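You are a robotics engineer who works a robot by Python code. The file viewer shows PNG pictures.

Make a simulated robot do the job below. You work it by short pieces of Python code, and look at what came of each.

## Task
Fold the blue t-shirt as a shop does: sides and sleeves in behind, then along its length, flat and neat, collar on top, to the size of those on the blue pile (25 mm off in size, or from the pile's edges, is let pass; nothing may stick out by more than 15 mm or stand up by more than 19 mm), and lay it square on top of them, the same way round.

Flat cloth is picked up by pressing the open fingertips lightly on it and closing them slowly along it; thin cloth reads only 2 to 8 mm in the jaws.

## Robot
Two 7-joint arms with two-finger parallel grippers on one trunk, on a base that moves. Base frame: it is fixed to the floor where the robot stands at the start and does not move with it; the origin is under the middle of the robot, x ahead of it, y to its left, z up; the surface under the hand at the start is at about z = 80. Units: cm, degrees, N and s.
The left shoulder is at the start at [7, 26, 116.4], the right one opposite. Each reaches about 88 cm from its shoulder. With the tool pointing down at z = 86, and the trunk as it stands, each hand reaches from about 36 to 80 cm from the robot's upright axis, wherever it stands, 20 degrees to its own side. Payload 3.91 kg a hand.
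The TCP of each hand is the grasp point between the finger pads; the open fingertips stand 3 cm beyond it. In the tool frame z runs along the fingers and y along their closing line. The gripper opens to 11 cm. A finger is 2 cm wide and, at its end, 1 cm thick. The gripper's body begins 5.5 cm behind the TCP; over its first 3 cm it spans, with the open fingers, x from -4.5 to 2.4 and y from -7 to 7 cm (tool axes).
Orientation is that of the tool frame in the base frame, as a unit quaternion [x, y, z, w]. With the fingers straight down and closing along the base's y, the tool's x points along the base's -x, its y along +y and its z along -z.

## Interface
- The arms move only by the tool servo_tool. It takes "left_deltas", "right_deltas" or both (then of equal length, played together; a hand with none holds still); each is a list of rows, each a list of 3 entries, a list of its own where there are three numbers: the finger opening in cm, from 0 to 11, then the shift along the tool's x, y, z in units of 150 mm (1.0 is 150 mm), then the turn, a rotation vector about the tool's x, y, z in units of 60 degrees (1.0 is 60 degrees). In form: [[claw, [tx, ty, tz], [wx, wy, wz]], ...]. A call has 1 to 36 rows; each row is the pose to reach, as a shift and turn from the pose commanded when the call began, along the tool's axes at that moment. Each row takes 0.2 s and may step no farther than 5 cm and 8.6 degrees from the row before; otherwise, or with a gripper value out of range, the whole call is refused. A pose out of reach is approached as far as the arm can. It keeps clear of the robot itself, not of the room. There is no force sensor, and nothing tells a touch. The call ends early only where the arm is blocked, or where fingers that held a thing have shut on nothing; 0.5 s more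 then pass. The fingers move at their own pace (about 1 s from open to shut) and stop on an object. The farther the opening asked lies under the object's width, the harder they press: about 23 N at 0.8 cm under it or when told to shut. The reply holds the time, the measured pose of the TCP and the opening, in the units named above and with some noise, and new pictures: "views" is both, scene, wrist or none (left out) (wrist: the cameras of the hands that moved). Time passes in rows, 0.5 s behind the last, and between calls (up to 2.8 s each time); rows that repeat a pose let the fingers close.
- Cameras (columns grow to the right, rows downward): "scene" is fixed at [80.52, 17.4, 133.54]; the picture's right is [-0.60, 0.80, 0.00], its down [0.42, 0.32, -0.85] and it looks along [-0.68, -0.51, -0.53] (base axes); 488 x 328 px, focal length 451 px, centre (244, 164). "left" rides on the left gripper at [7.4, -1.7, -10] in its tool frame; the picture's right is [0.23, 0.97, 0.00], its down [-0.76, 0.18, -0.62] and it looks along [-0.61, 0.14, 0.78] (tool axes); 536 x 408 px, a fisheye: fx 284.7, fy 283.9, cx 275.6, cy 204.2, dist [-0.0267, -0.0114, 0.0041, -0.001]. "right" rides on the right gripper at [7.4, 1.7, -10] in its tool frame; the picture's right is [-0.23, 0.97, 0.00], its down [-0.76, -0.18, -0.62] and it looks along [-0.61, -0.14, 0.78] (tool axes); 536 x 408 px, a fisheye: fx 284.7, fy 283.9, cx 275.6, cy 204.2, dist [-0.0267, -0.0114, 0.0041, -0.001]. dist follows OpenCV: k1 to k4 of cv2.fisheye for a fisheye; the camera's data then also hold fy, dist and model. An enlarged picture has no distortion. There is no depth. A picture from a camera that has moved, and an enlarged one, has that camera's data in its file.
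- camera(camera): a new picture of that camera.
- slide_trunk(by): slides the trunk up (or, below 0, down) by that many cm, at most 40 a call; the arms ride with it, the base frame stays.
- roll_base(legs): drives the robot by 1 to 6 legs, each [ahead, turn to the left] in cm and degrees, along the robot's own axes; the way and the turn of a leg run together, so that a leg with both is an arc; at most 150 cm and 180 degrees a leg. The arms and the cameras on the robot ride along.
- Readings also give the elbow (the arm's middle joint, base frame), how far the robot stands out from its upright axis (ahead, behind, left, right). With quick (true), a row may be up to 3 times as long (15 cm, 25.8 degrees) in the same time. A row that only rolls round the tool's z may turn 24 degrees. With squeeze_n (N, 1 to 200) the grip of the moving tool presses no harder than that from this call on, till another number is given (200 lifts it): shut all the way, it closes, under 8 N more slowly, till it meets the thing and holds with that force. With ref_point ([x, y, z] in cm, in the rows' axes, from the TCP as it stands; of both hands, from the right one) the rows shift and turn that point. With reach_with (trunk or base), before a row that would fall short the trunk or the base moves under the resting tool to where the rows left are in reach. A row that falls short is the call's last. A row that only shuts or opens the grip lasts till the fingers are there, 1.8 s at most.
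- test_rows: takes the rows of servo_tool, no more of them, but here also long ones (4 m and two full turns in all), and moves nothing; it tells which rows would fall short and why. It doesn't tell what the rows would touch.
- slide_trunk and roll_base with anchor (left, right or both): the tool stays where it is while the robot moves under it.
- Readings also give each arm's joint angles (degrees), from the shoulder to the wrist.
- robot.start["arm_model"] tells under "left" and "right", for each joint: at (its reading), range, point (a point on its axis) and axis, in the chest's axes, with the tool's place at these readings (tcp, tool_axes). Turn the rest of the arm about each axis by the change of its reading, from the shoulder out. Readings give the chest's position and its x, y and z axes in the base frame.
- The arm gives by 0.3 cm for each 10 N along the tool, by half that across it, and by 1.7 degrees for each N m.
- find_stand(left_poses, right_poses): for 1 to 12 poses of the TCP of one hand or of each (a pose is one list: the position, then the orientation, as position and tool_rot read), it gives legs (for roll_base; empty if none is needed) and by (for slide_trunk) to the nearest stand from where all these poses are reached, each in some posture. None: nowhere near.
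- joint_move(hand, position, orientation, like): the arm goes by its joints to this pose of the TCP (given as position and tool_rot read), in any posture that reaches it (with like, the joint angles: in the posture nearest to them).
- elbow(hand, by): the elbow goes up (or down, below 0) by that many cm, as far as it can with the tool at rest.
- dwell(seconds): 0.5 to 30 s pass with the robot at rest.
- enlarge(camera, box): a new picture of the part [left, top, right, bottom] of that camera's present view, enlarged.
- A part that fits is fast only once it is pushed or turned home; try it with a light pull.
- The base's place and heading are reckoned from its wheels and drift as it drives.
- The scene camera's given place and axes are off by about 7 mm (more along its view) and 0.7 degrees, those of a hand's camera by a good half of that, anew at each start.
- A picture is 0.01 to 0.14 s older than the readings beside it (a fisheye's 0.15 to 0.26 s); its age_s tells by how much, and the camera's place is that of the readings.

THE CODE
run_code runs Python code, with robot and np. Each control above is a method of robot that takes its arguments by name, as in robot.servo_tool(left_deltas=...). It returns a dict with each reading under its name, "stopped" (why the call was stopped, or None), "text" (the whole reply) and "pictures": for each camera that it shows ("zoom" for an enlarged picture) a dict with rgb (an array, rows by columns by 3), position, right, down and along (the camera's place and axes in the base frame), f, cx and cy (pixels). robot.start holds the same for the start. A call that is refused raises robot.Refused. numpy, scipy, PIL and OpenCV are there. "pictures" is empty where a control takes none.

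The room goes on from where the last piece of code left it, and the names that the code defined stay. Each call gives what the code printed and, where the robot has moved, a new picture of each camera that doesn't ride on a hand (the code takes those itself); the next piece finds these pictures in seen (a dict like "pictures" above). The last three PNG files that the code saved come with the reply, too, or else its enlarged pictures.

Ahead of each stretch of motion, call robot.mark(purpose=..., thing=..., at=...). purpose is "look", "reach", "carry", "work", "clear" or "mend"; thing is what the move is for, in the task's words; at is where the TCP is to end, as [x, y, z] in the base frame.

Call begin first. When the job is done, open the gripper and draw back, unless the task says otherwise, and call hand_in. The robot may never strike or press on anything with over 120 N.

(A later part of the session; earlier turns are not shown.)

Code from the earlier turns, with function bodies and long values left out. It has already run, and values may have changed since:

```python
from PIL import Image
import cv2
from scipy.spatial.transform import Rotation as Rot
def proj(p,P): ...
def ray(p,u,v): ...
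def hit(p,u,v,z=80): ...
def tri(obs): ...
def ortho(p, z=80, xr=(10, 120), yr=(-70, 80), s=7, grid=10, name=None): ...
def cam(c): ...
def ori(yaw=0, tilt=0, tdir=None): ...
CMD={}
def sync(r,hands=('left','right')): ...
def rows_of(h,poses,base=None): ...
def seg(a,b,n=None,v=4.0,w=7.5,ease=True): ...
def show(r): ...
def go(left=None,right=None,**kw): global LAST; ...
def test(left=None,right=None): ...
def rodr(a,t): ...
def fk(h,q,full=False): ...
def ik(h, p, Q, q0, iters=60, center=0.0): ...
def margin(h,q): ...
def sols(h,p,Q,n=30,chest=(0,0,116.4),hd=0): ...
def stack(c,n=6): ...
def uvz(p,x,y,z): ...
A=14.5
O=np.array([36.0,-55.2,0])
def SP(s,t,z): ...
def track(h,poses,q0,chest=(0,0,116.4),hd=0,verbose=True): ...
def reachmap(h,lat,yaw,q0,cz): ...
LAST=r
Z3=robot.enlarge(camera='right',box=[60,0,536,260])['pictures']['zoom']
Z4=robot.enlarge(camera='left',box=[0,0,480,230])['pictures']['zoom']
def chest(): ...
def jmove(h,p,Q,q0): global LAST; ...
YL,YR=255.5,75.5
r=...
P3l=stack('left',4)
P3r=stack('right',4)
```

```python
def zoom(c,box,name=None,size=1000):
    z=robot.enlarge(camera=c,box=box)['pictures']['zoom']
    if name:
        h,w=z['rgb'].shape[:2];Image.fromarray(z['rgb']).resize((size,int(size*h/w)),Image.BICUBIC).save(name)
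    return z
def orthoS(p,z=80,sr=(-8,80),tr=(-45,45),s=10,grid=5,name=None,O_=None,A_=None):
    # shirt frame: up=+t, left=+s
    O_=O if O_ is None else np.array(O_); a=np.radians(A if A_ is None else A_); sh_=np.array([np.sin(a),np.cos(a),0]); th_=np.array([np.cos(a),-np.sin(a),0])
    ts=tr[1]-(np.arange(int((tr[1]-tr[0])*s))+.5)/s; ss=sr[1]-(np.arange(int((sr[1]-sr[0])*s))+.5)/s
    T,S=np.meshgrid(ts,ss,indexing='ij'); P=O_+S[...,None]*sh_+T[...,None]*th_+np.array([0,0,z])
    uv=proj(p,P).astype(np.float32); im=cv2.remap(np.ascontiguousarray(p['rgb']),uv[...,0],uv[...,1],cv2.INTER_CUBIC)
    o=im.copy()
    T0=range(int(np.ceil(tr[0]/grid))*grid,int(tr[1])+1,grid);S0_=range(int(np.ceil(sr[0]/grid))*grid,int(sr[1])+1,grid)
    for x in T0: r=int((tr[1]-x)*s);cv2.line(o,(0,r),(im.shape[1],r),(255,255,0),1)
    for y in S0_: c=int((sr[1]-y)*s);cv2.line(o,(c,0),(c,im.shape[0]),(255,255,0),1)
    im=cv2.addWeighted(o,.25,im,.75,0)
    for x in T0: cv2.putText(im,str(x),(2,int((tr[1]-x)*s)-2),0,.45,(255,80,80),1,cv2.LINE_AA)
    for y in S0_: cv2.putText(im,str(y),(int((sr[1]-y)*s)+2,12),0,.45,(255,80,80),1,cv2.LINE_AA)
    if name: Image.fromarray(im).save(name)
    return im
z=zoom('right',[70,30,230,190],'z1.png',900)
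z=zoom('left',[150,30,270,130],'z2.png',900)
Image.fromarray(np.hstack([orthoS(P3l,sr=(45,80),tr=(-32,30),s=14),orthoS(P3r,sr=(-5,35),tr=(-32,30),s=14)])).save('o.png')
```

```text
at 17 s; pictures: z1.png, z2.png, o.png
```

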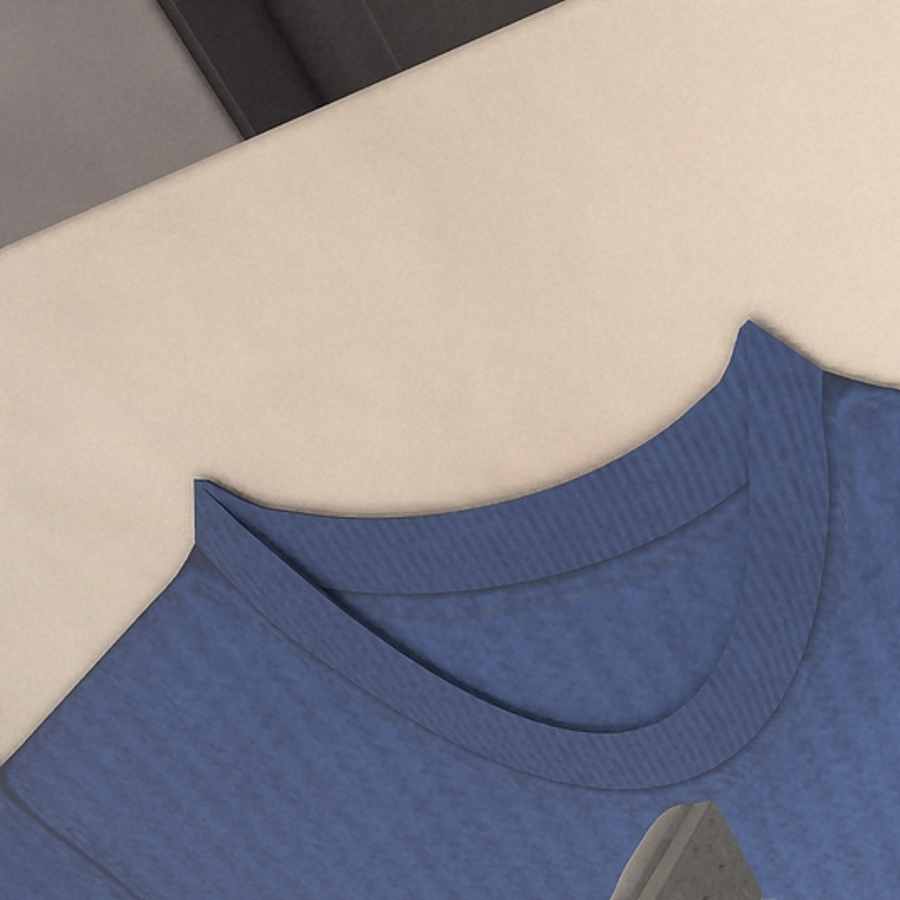

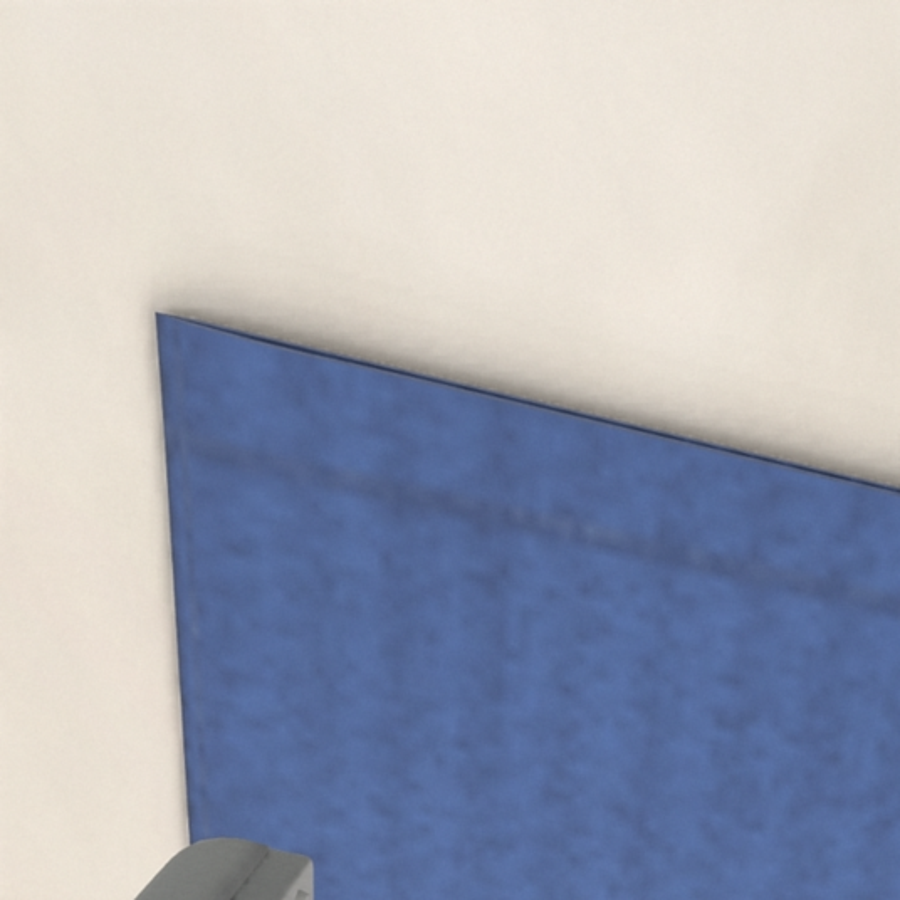

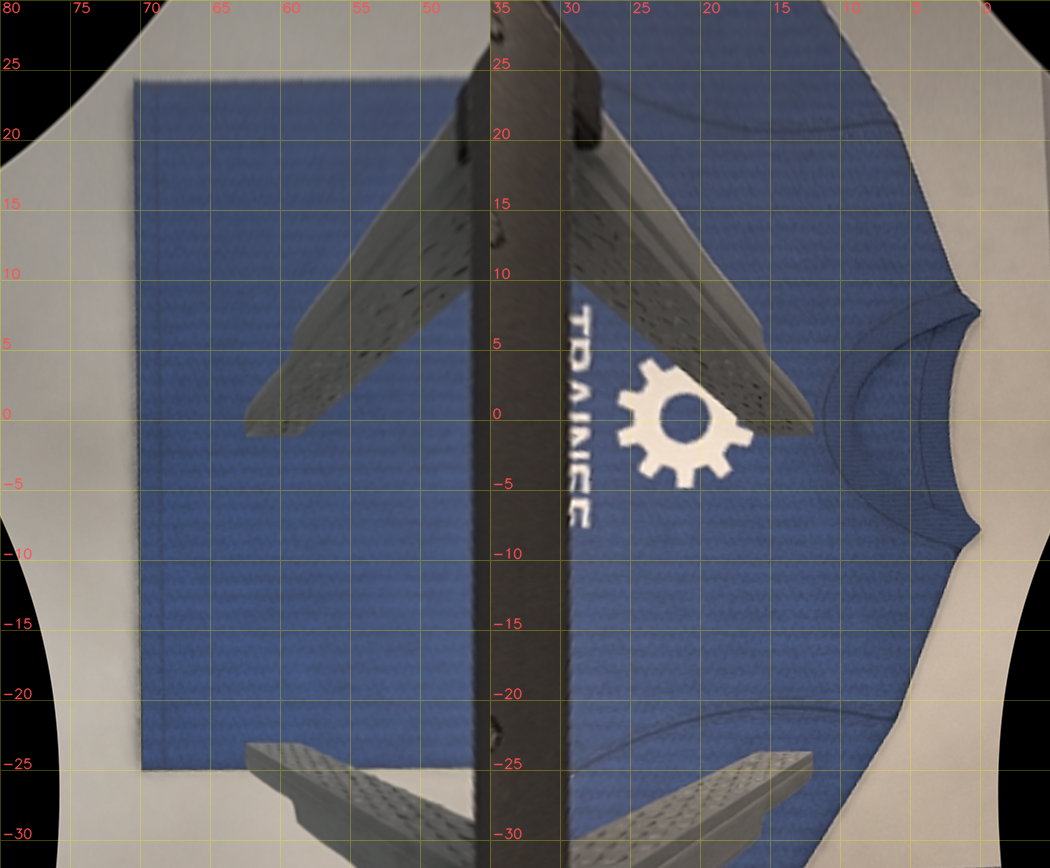

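```python
def both(a,b,n=None,**kw):
    if n is None: n=max(len(seg(CMD['left'],a,**kw)),len(seg(CMD['right'],b,**kw)))
    return dict(left=seg(CMD['left'],a,n=n,**kw),right=seg(CMD['right'],b,n=n,**kw))
sL,sR=67.6,6.5
robot.mark(purpose='reach',thing='blue t-shirt, near fold line',at=[float(x) for x in SP(sL,-13.8,83)])
m=both((SP(sL,-13.8,84.0),ori(YL),6),(SP(sR,-13.8,84.0),ori(YR),6),n=6)
m['left']+=[(SP(sL,-13.8,83.5),ori(YL),6),(SP(sL,-13.8,83.2),ori(YL),6)]
m['right']+=[(SP(sR,-13.8,83.5),ori(YR),6),(SP(sR,-13.8,83.2),ori(YR),6)]
r=go(**m)
def wz(name='w.png',boxl=[150,90,400,290],boxr=[150,90,400,290],size=750):
    a=zoom('left',boxl);b=zoom('right',boxr)
    ims=[np.array(Image.fromarray(z['rgb']).resize((size,size),Image.BICUBIC)) for z in (a,b)]
    Image.fromarray(np.hstack(ims)).save(name); return a,b
def wv(name='v.png',k=1.5):
    a=cam('left');b=cam('right')
    Image.fromarray(np.hstack([a['rgb'],b['rgb']])).resize((int(1072*k),int(408*k)),Image.LANCZOS).save(name); return a,b
a,b=wz(); a,b=wv()
```

```text
t 19.1 stopped None
  left [39.57, 13.68, 83.31] [0.791, 0.612, -0.001, -0.001] g 5.95 J [87.9, 32.7, -120.9, 109.7, -60.0, -11.9, 74.3] el [40.3, 33.79, 121.9]
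  right [24.27, -45.47, 83.26] [-0.613, 0.79, 0.0, -0.001] g 5.98 J [89.5, 48.5, -123.5, 106.5, -57.4, -9.4, 55.0] el [9.7, -58.3, 122.8]
  base [-10.19, 1.06, -14.6] chest [-9.88, 1.23, 124.71]
at 19 s; pictures: scene, w.png, v.png
```

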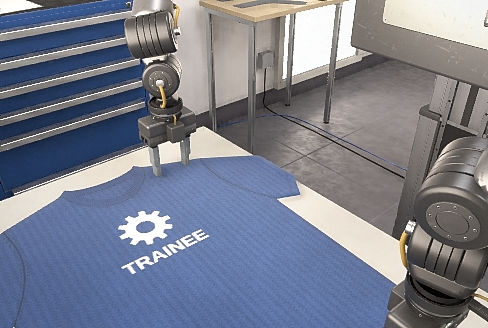

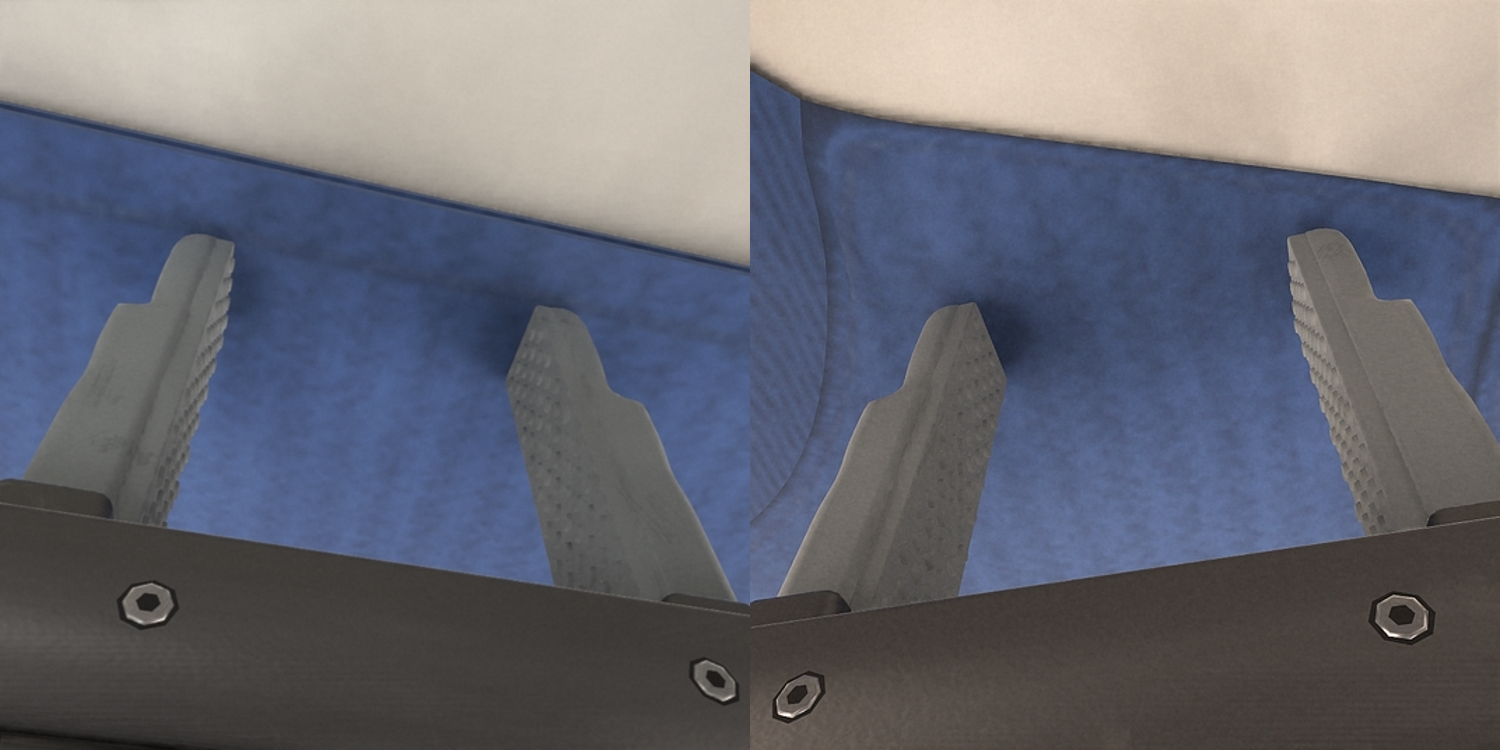

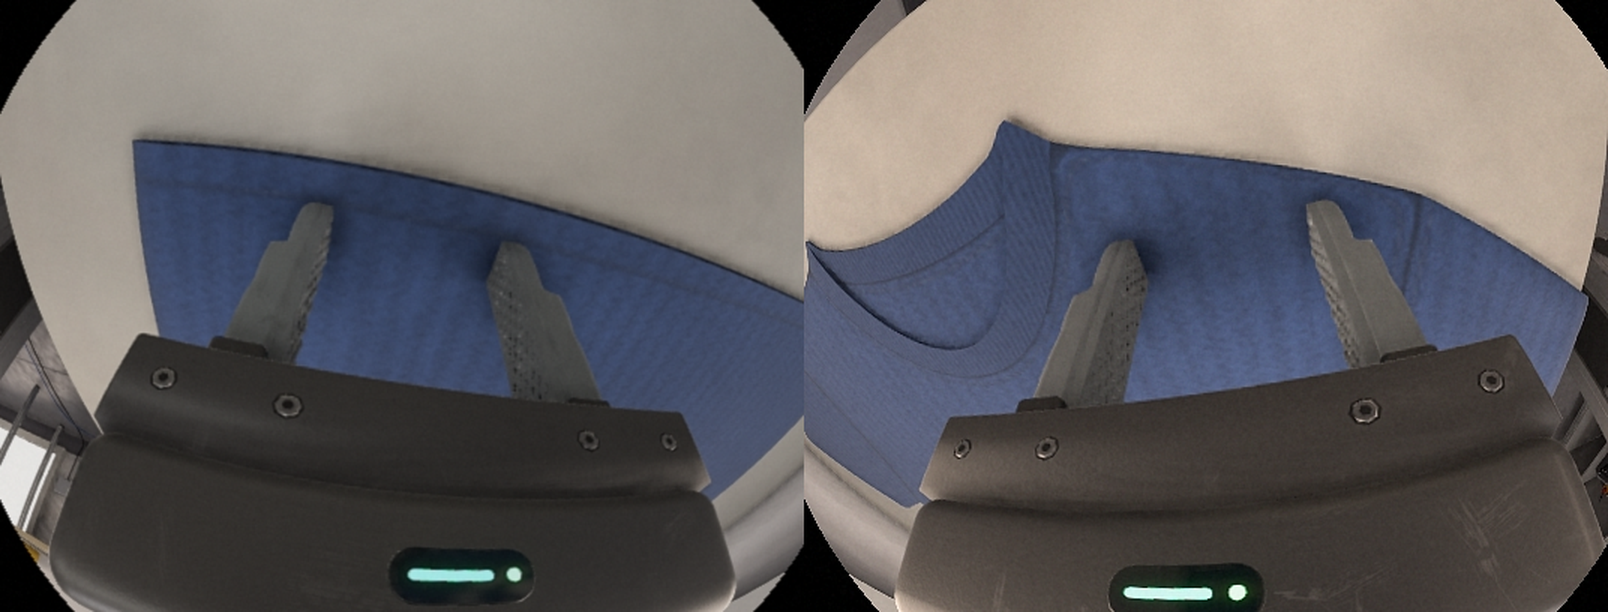

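```python
r=go(left=[(SP(sL,-13.8,82.85),ori(YL),6)],right=[(SP(sR,-13.8,82.85),ori(YR),6)])
a,b=wz()
```

```text
t 19.6 stopped None
  left [39.57, 13.69, 83.28] [0.791, 0.612, 0.001, 0.001] g 5.95 J [87.7, 32.6, -120.9, 109.4, -59.9, -12.0, 74.2] el [40.3, 33.8, 121.8]
  right [24.25, -45.46, 83.21] [-0.612, 0.791, -0.001, 0.001] g 5.98 J [89.3, 48.5, -123.5, 106.2, -57.2, -9.5, 54.8] el [9.7, -58.3, 122.7]
  base [-10.19, 1.06, -14.6] chest [-10.02, 1.29, 124.73]
at 20 s; pictures: scene, w.png
```

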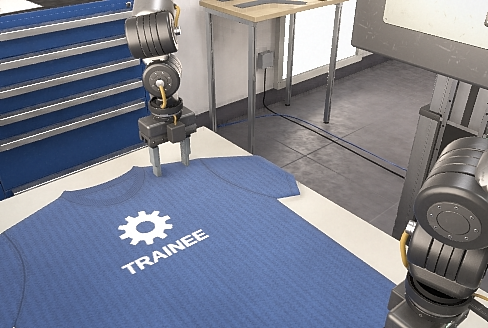

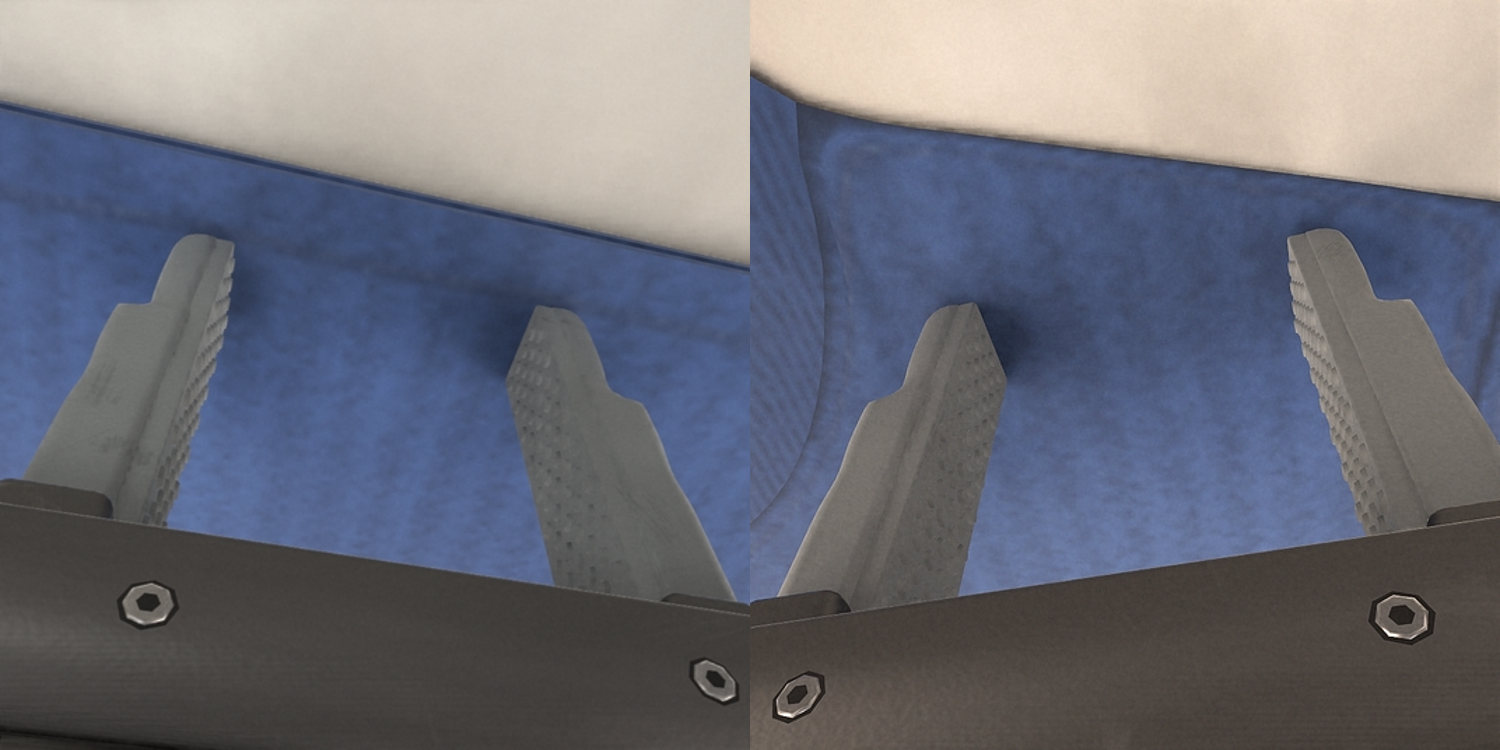

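```python
robot.mark(purpose='work',thing='blue t-shirt, pinch the near fold line',at=[float(x) for x in SP(sL,-13.8,83.05)])
gs=list(np.linspace(5.5,0,12))+[0]
r=go(left=[(SP(sL,-13.8,83.08),ori(YL),g) for g in gs],right=[(SP(sR,-13.8,83.02),ori(YR),g) for g in gs])
a,b=wz(); a,b=wv()
```

```text
t 28.5 stopped None
  left [39.56, 13.65, 83.31] [0.792, 0.61, -0.001, -0.001] g 0.73 J [87.8, 32.7, -120.7, 109.6, -60.1, -11.8, 74.1] el [40.3, 33.8, 121.8]
  right [24.29, -45.42, 83.25] [-0.613, 0.79, 0.0, 0.002] g 0.49 J [89.3, 48.8, -123.2, 106.6, -57.2, -9.6, 54.8] el [9.5, -58.4, 122.7]
  base [-10.19, 1.06, -14.6] chest [-9.92, 1.23, 124.69]
at 29 s; pictures: scene, w.png, v.png
```

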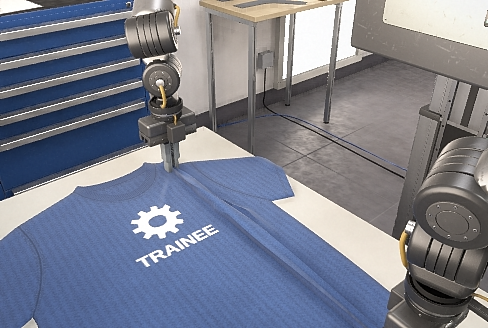

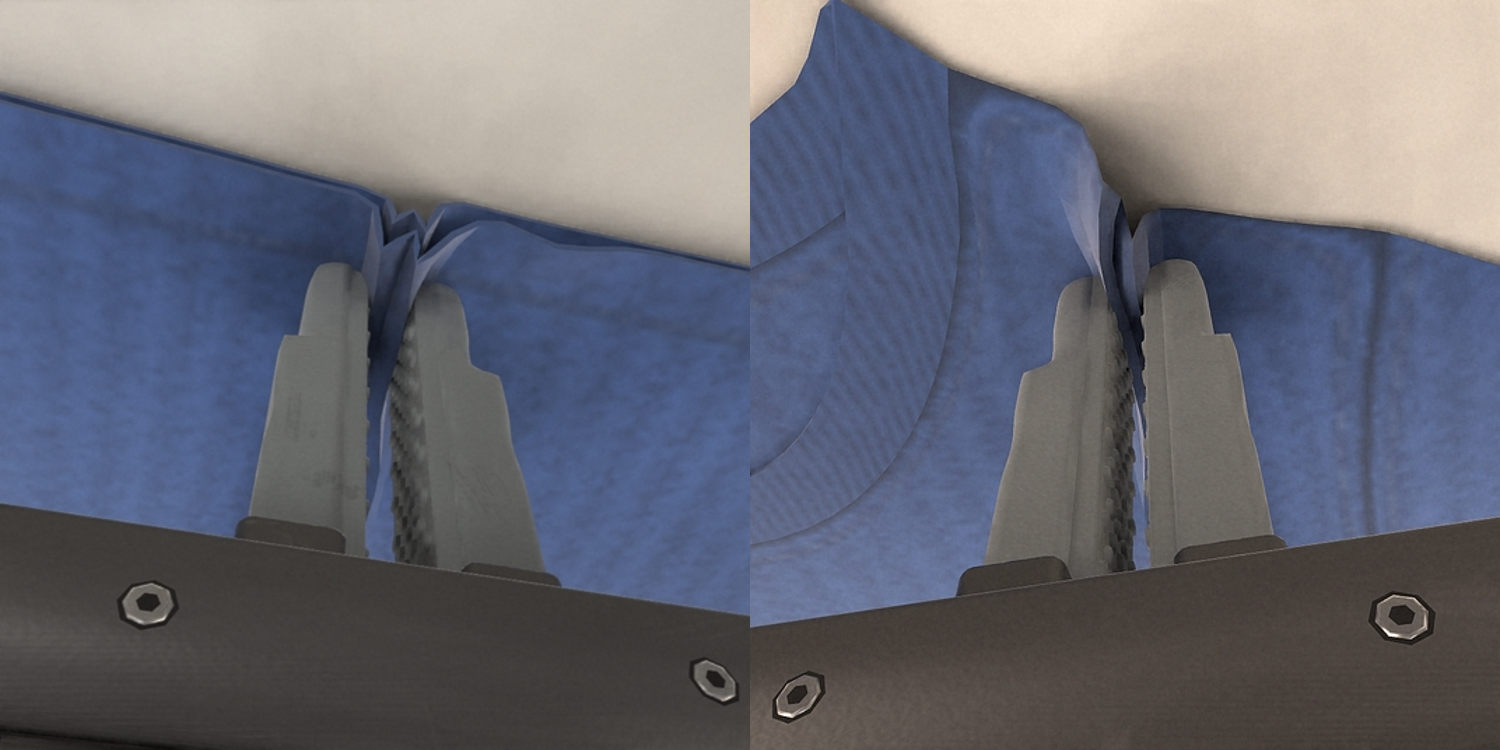

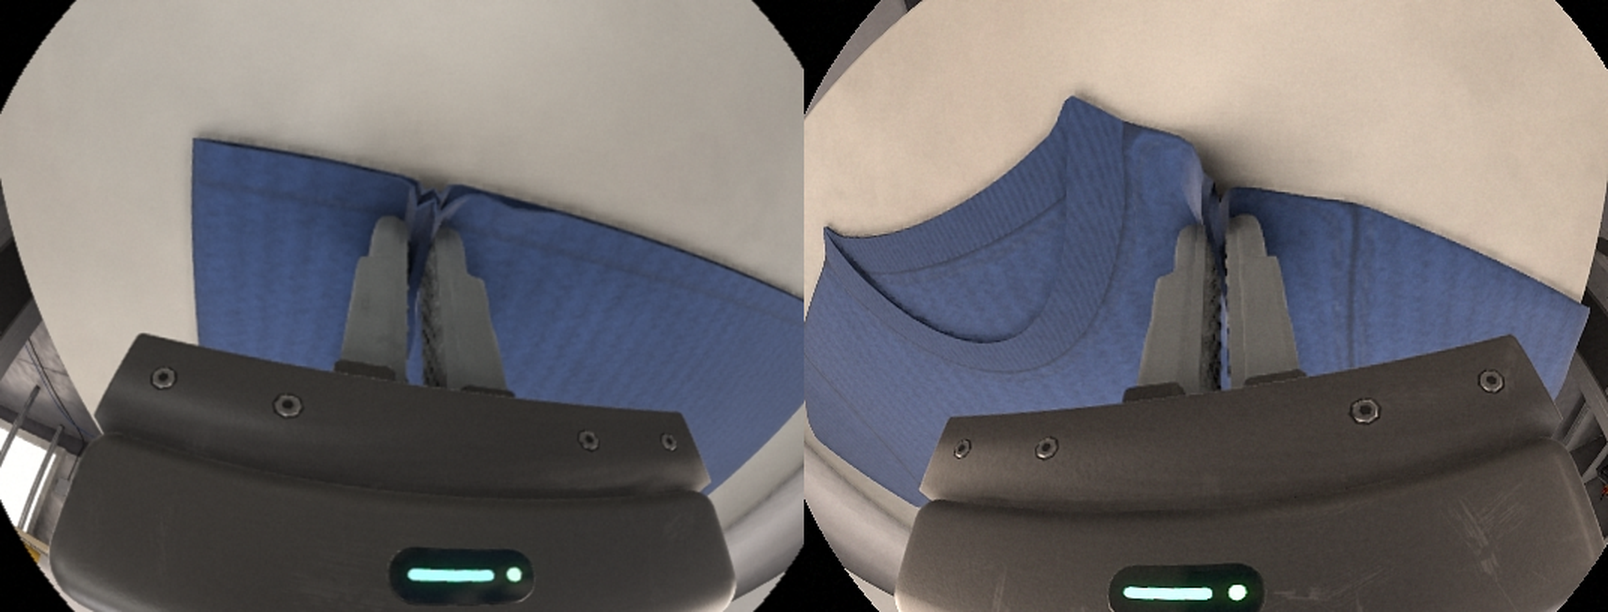

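```python
def TP(s,t,h,yaw,tilt,g=0,z0=80.25):
    Q=ori(yaw,tilt,-A); tip=SP(s,t,z0+h); return (tip-Q.apply([0,0,3]),Q,g)
def spline(keys,n,ease=True):
    from scipy.interpolate import PchipInterpolator
    K=np.array(keys,float); d=np.r_[0,np.cumsum(np.maximum(np.linalg.norm(np.diff(K[:,:2],axis=0),axis=1),0.5))]; d/=d[-1]
    u=np.arange(1,n+1)/n
    if ease: u=0.4*u+0.6*(3*u*u-2*u**3)
    return PchipInterpolator(d,K)(np.clip(u,0,1))
# t,h,tilt,spread
K=spline([(-13.8,0,0,0),(-12.5,3,0,.2),(-2,14.5,6,.4),(10,26,15,.4)],20)
Lr=[TP(sL+k[3],k[0],k[1],YL,k[2]) for k in K]; Rr=[TP(sR-k[3],k[0],k[1],YR,k[2]) for k in K]
r=robot.test_rows(left_deltas=rows_of('left',Lr),right_deltas=rows_of('right',Rr)); print(r['text'])
if 'every row' in r['text']:
    robot.mark(purpose='work',thing='blue t-shirt, fold the near side and sleeve in behind',at=[float(x) for x in Lr[-1][0]])
    r=go(left=Lr,right=Rr); a,b=wv(); a,b=wz(boxl=[100,20,450,300],boxr=[100,20,450,300])
```

```text
every row is in reach
t 33.0 stopped None
  left [61.93, 8.25, 109.16] [0.785, 0.606, 0.079, 0.102] g 0.7 J [112.9, 22.2, -117.3, 73.3, -68.7, 14.0, 51.9] el [39.2, 27.4, 137.2]
  right [46.46, -51.61, 109.17] [-0.608, 0.783, -0.105, 0.08] g 0.47 J [113.0, 32.8, -118.8, 69.0, -69.2, 14.7, 36.9] el [15.9, -51.3, 136.1]
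  base [-10.19, 1.06, -14.6] chest [-9.82, 1.18, 124.48]
at 34 s; pictures: scene, v.png, w.png
```

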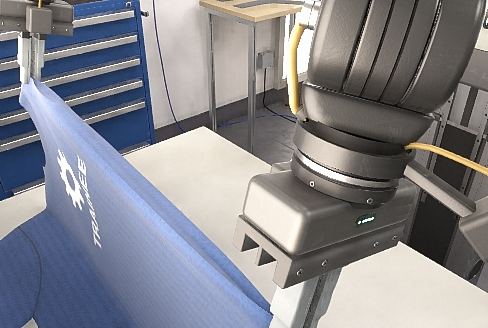

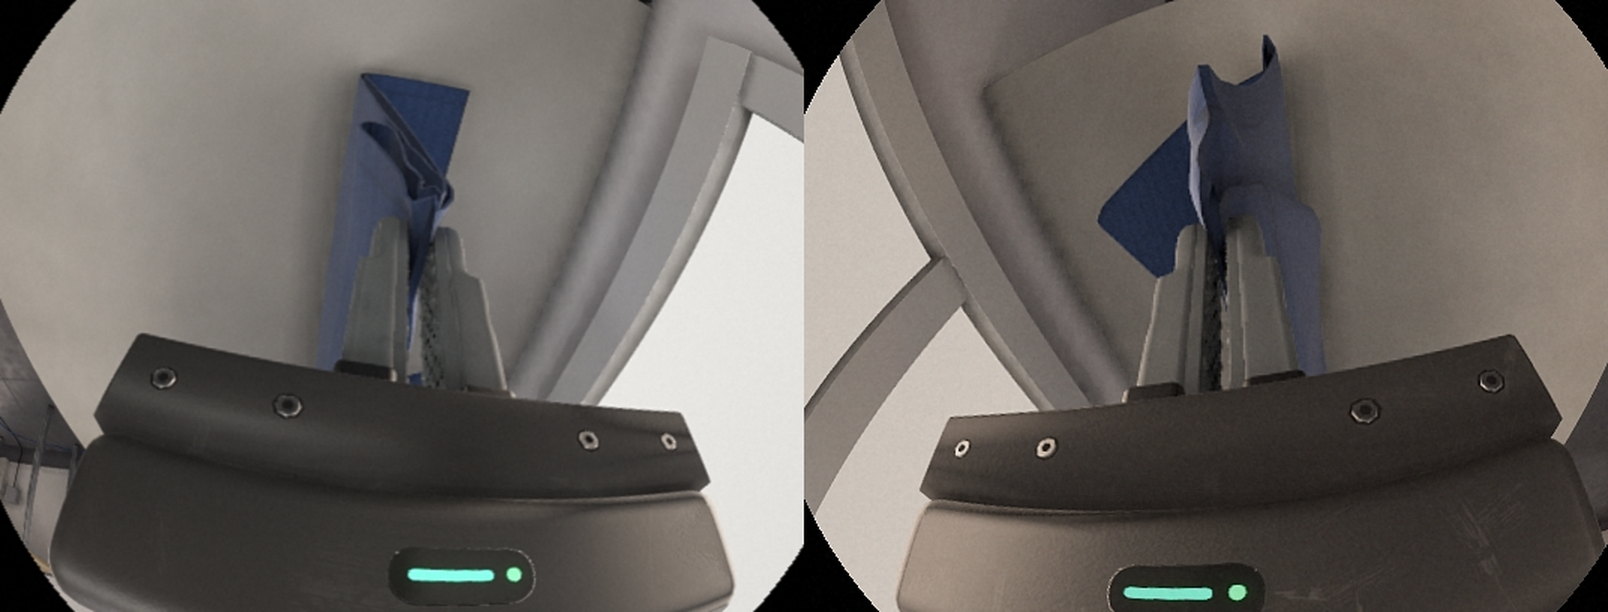

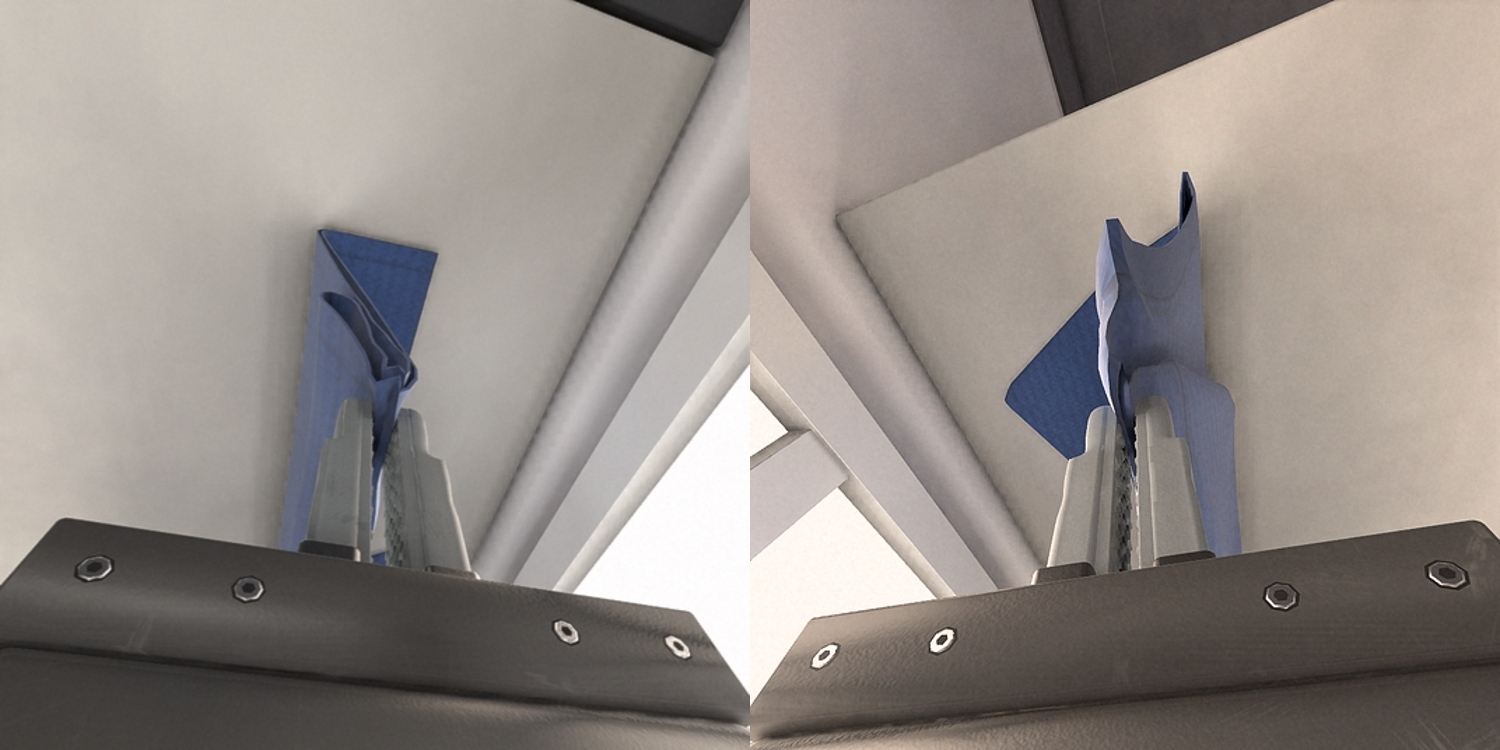

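```python
K=spline([(10,26,15,.4),(8.3,22.5,16,.4),(-3,12,22,.4),(-11.5,4.2,28,.4),(-14.3,1.8,30,.4),(-16,1.0,30,.4)],28)
Lr=[TP(sL+k[3],k[0],k[1],YL,k[2]) for k in K]; Rr=[TP(sR-k[3],k[0],k[1],YR,k[2]) for k in K]
r=robot.test_rows(left_deltas=rows_of('left',Lr),right_deltas=rows_of('right',Rr)); print(r['text'])
if 'every row' in r['text']:
    robot.mark(purpose='work',thing='blue t-shirt, fold the near side and sleeve in behind',at=[float(x) for x in Lr[-1][0]])
    r=go(left=Lr,right=Rr); a,b=wv(); a,b=wz(boxl=[100,20,450,300],boxr=[100,20,450,300])
```

```text
every row is in reach
t 40.3 stopped None
  left [36.07, 14.94, 83.86] [0.765, 0.591, 0.157, 0.203] g 0.68 J [81.8, 33.3, -126.2, 131.5, -64.1, -60.9, 94.4] el [39.6, 34.5, 118.0]
  right [20.51, -44.94, 83.79] [-0.59, 0.765, -0.205, 0.158] g 0.46 J [76.9, 66.4, -121.3, 128.0, -28.4, -51.1, 35.4] el [-2.0, -62.5, 119.0]
  base [-10.19, 1.06, -14.6] chest [-9.84, 1.19, 124.5]
at 40 s; pictures: scene, v.png, w.png
```

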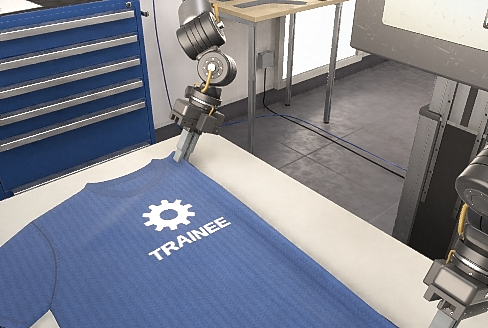

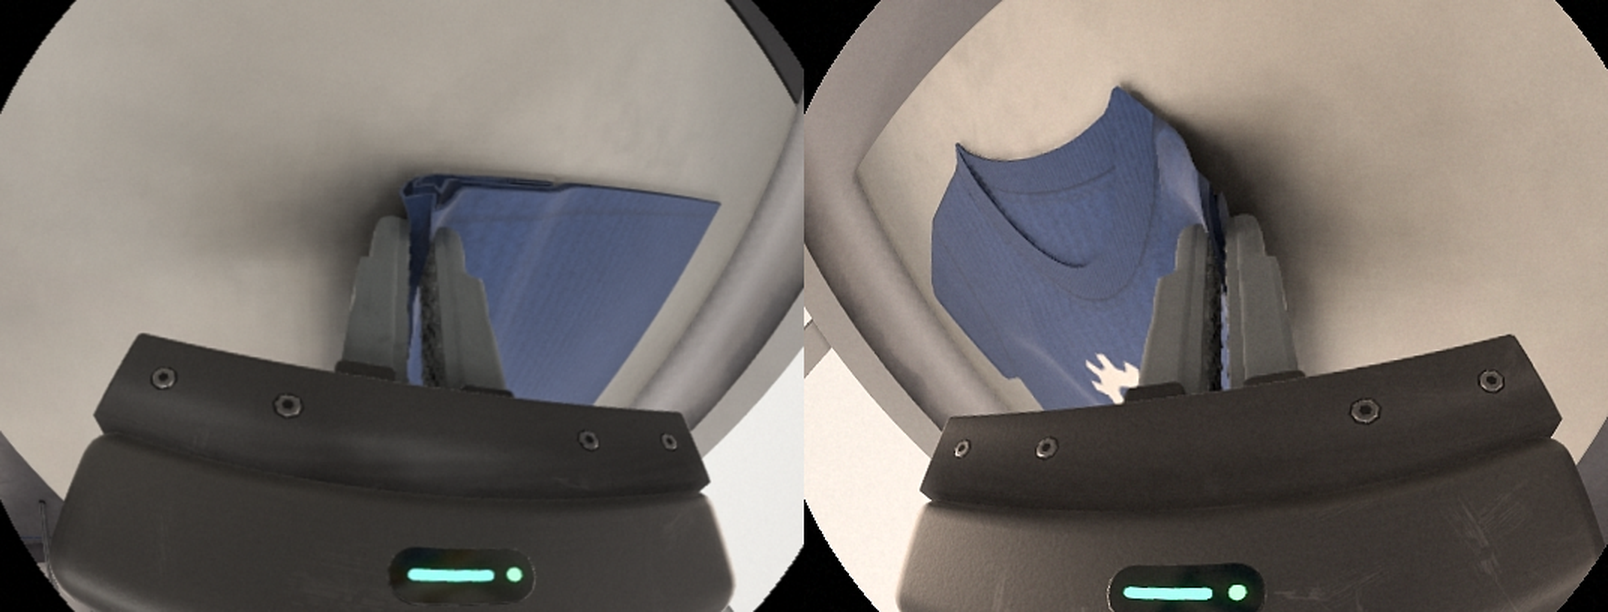

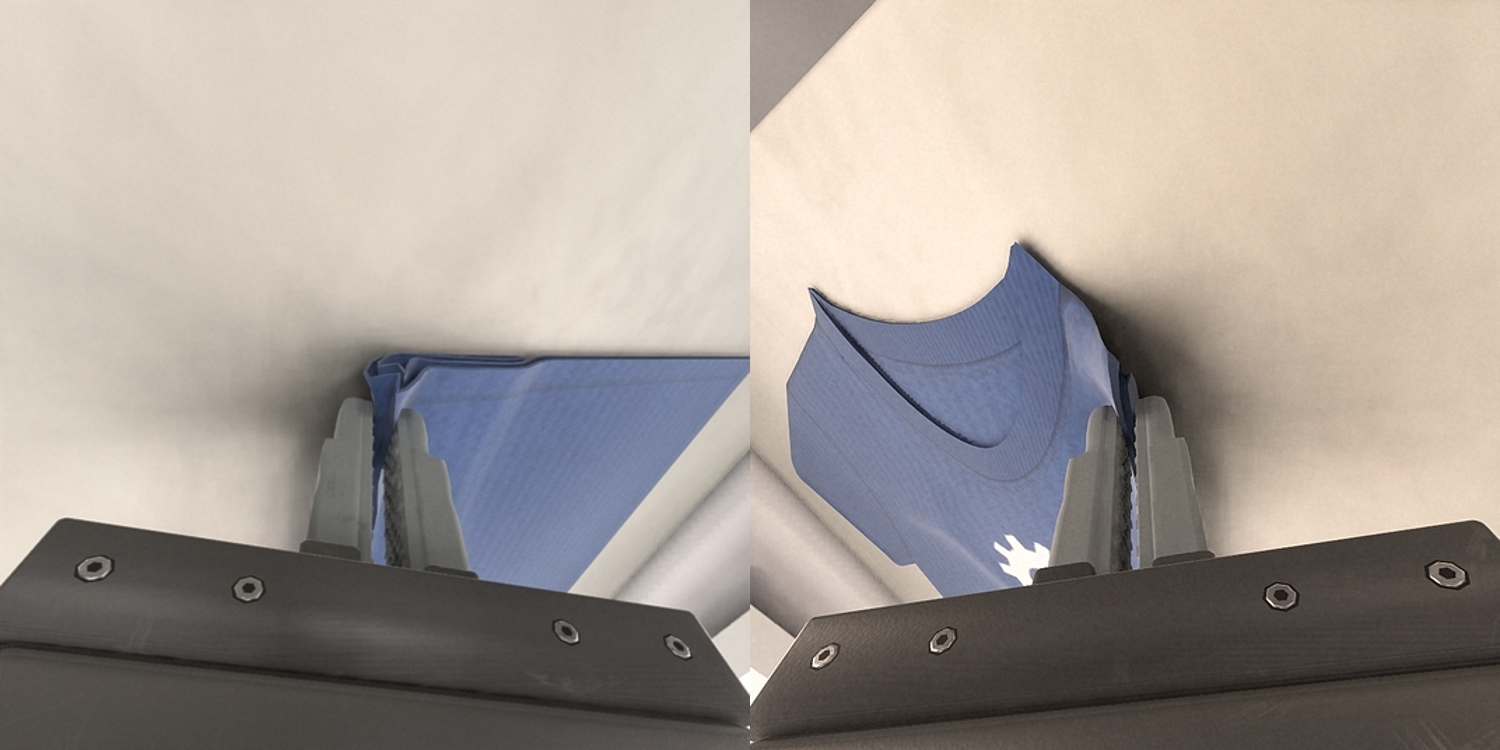

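```python
robot.mark(purpose='clear',thing='blue t-shirt, near fold',at=[float(x) for x in TP(sL,-17,9,YL,15)[0]])
ks=[(-16.2,1.15,30,1.6,.3),(-16.6,1.45,30,2.6,.2),(-17.1,1.8,30,3.6,.2),(-17.6,2.6,29,4.5,.2),(-18,4.2,26,5,.1),(-18,6.5,21,5.5,0),(-17,9,15,6,0)]
Lr=[TP(sL+k[4],k[0],k[1],YL,k[2],k[3]) for k in ks]; Rr=[TP(sR-k[4],k[0],k[1],YR,k[2],k[3]) for k in ks]
r=robot.test_rows(left_deltas=rows_of('left',Lr),right_deltas=rows_of('right',Rr)); print(r['text'])
if 'every row' in r['text']:
    r=go(left=Lr,right=Rr); a,b=wz(boxl=[100,20,450,300],boxr=[100,20,450,300])
    a=stack('left',3);b=stack('right',3);S1=stack('scene',3)
    Image.fromarray(np.hstack([orthoS(a,z=80.4,sr=(45,80),tr=(-27,30),s=14),orthoS(b,z=80.4,sr=(-5,35),tr=(-27,30),s=14)])).save('o.png')
    orthoS(S1,z=80.4,sr=(-5,75),tr=(-27,30),s=13,name='o2.png')
```

```text
every row is in reach
t 42.3 stopped None
  left [35.76, 14.71, 92.13] [0.783, 0.608, 0.081, 0.103] g 5.95 J [99.0, 34.1, -121.2, 137.3, -68.9, -28.4, 99.5] el [39.9, 34.8, 127.8]
  right [20.39, -44.43, 92.14] [-0.608, 0.783, -0.104, 0.078] g 5.96 J [101.5, 60.0, -123.0, 133.2, -63.4, -25.1, 67.4] el [2.7, -61.5, 126.8]
  base [-10.19, 1.07, -14.6] chest [-9.8, 1.24, 124.27]
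at 42 s; pictures: scene, w.png, o.png, o2.png
```

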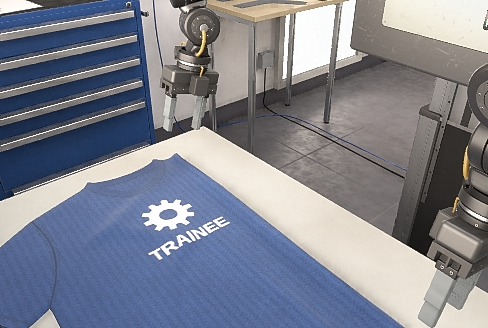

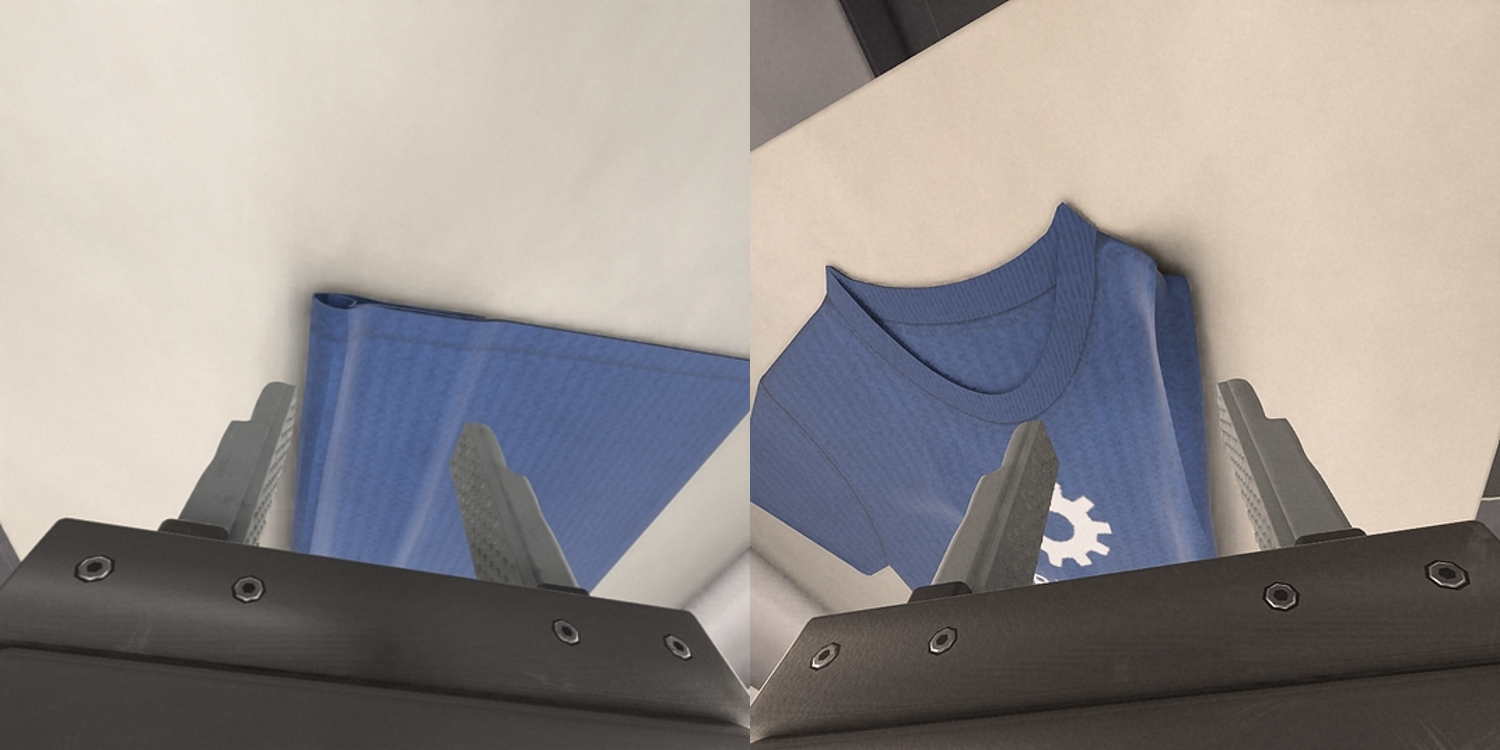

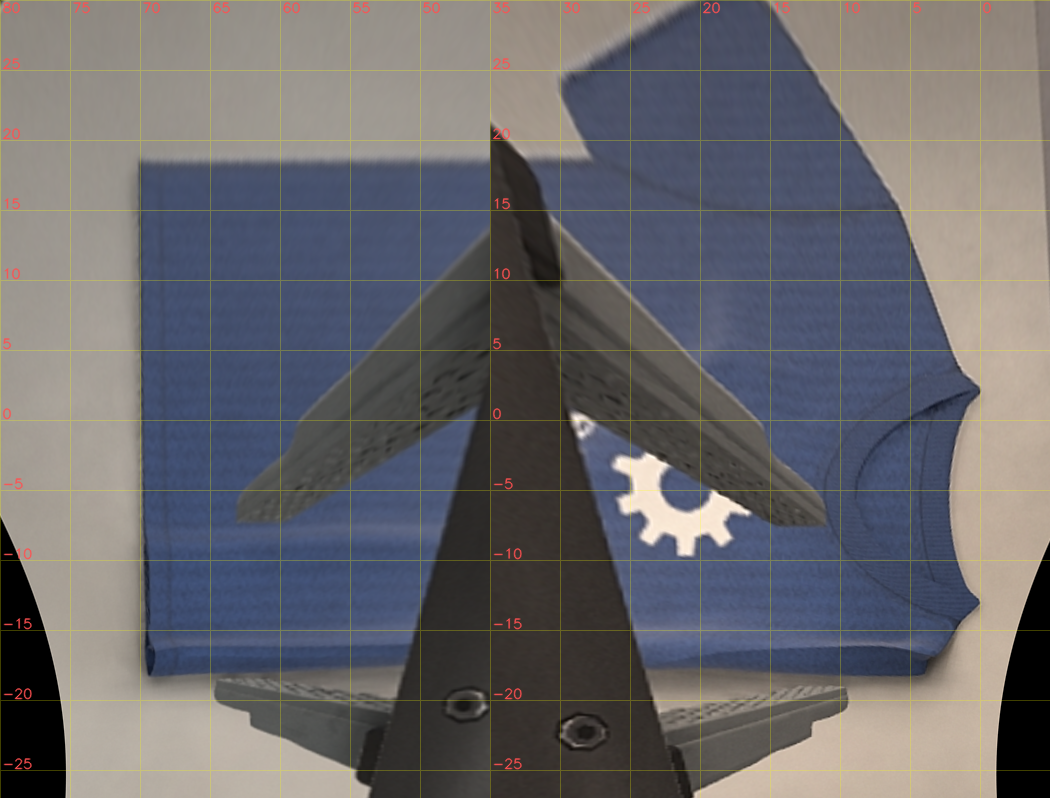

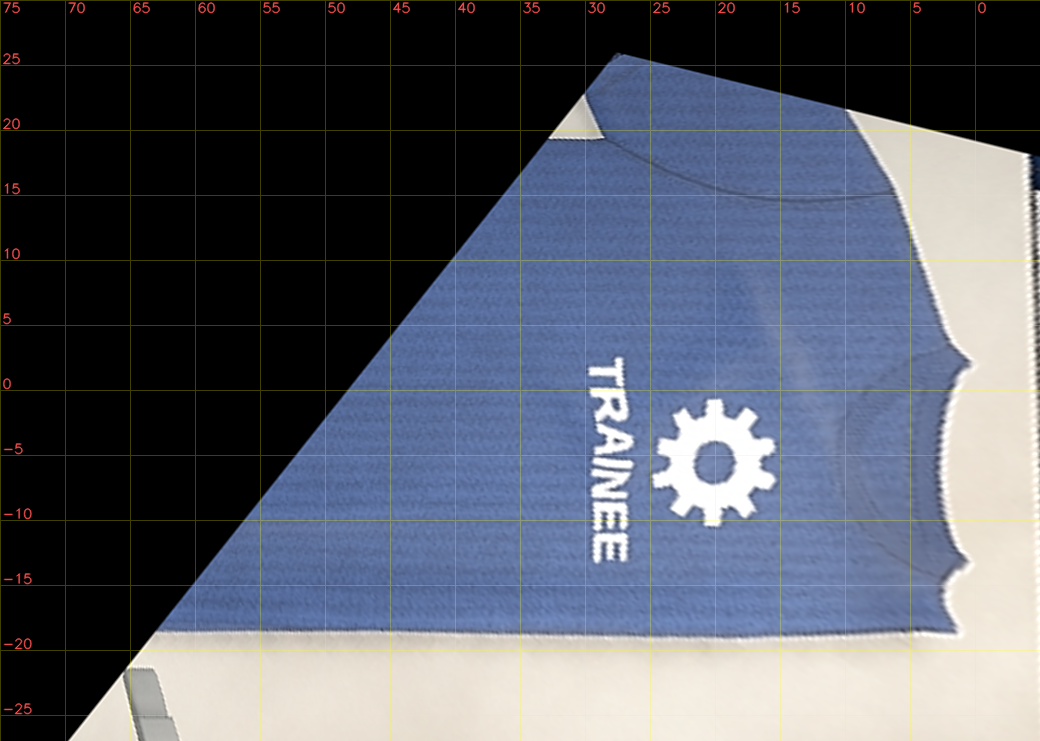

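```python
P4l,P4r=a,b
za,zb=wz(boxl=[160,60,260,160],boxr=[290,50,400,160])
z=zoom('scene',[130,135,230,202],'z1.png',1100)
z=zoom('scene',[270,228,420,328],'z2.png',1100)
```

```text
at 42 s; pictures: w.png, z1.png, z2.png
```

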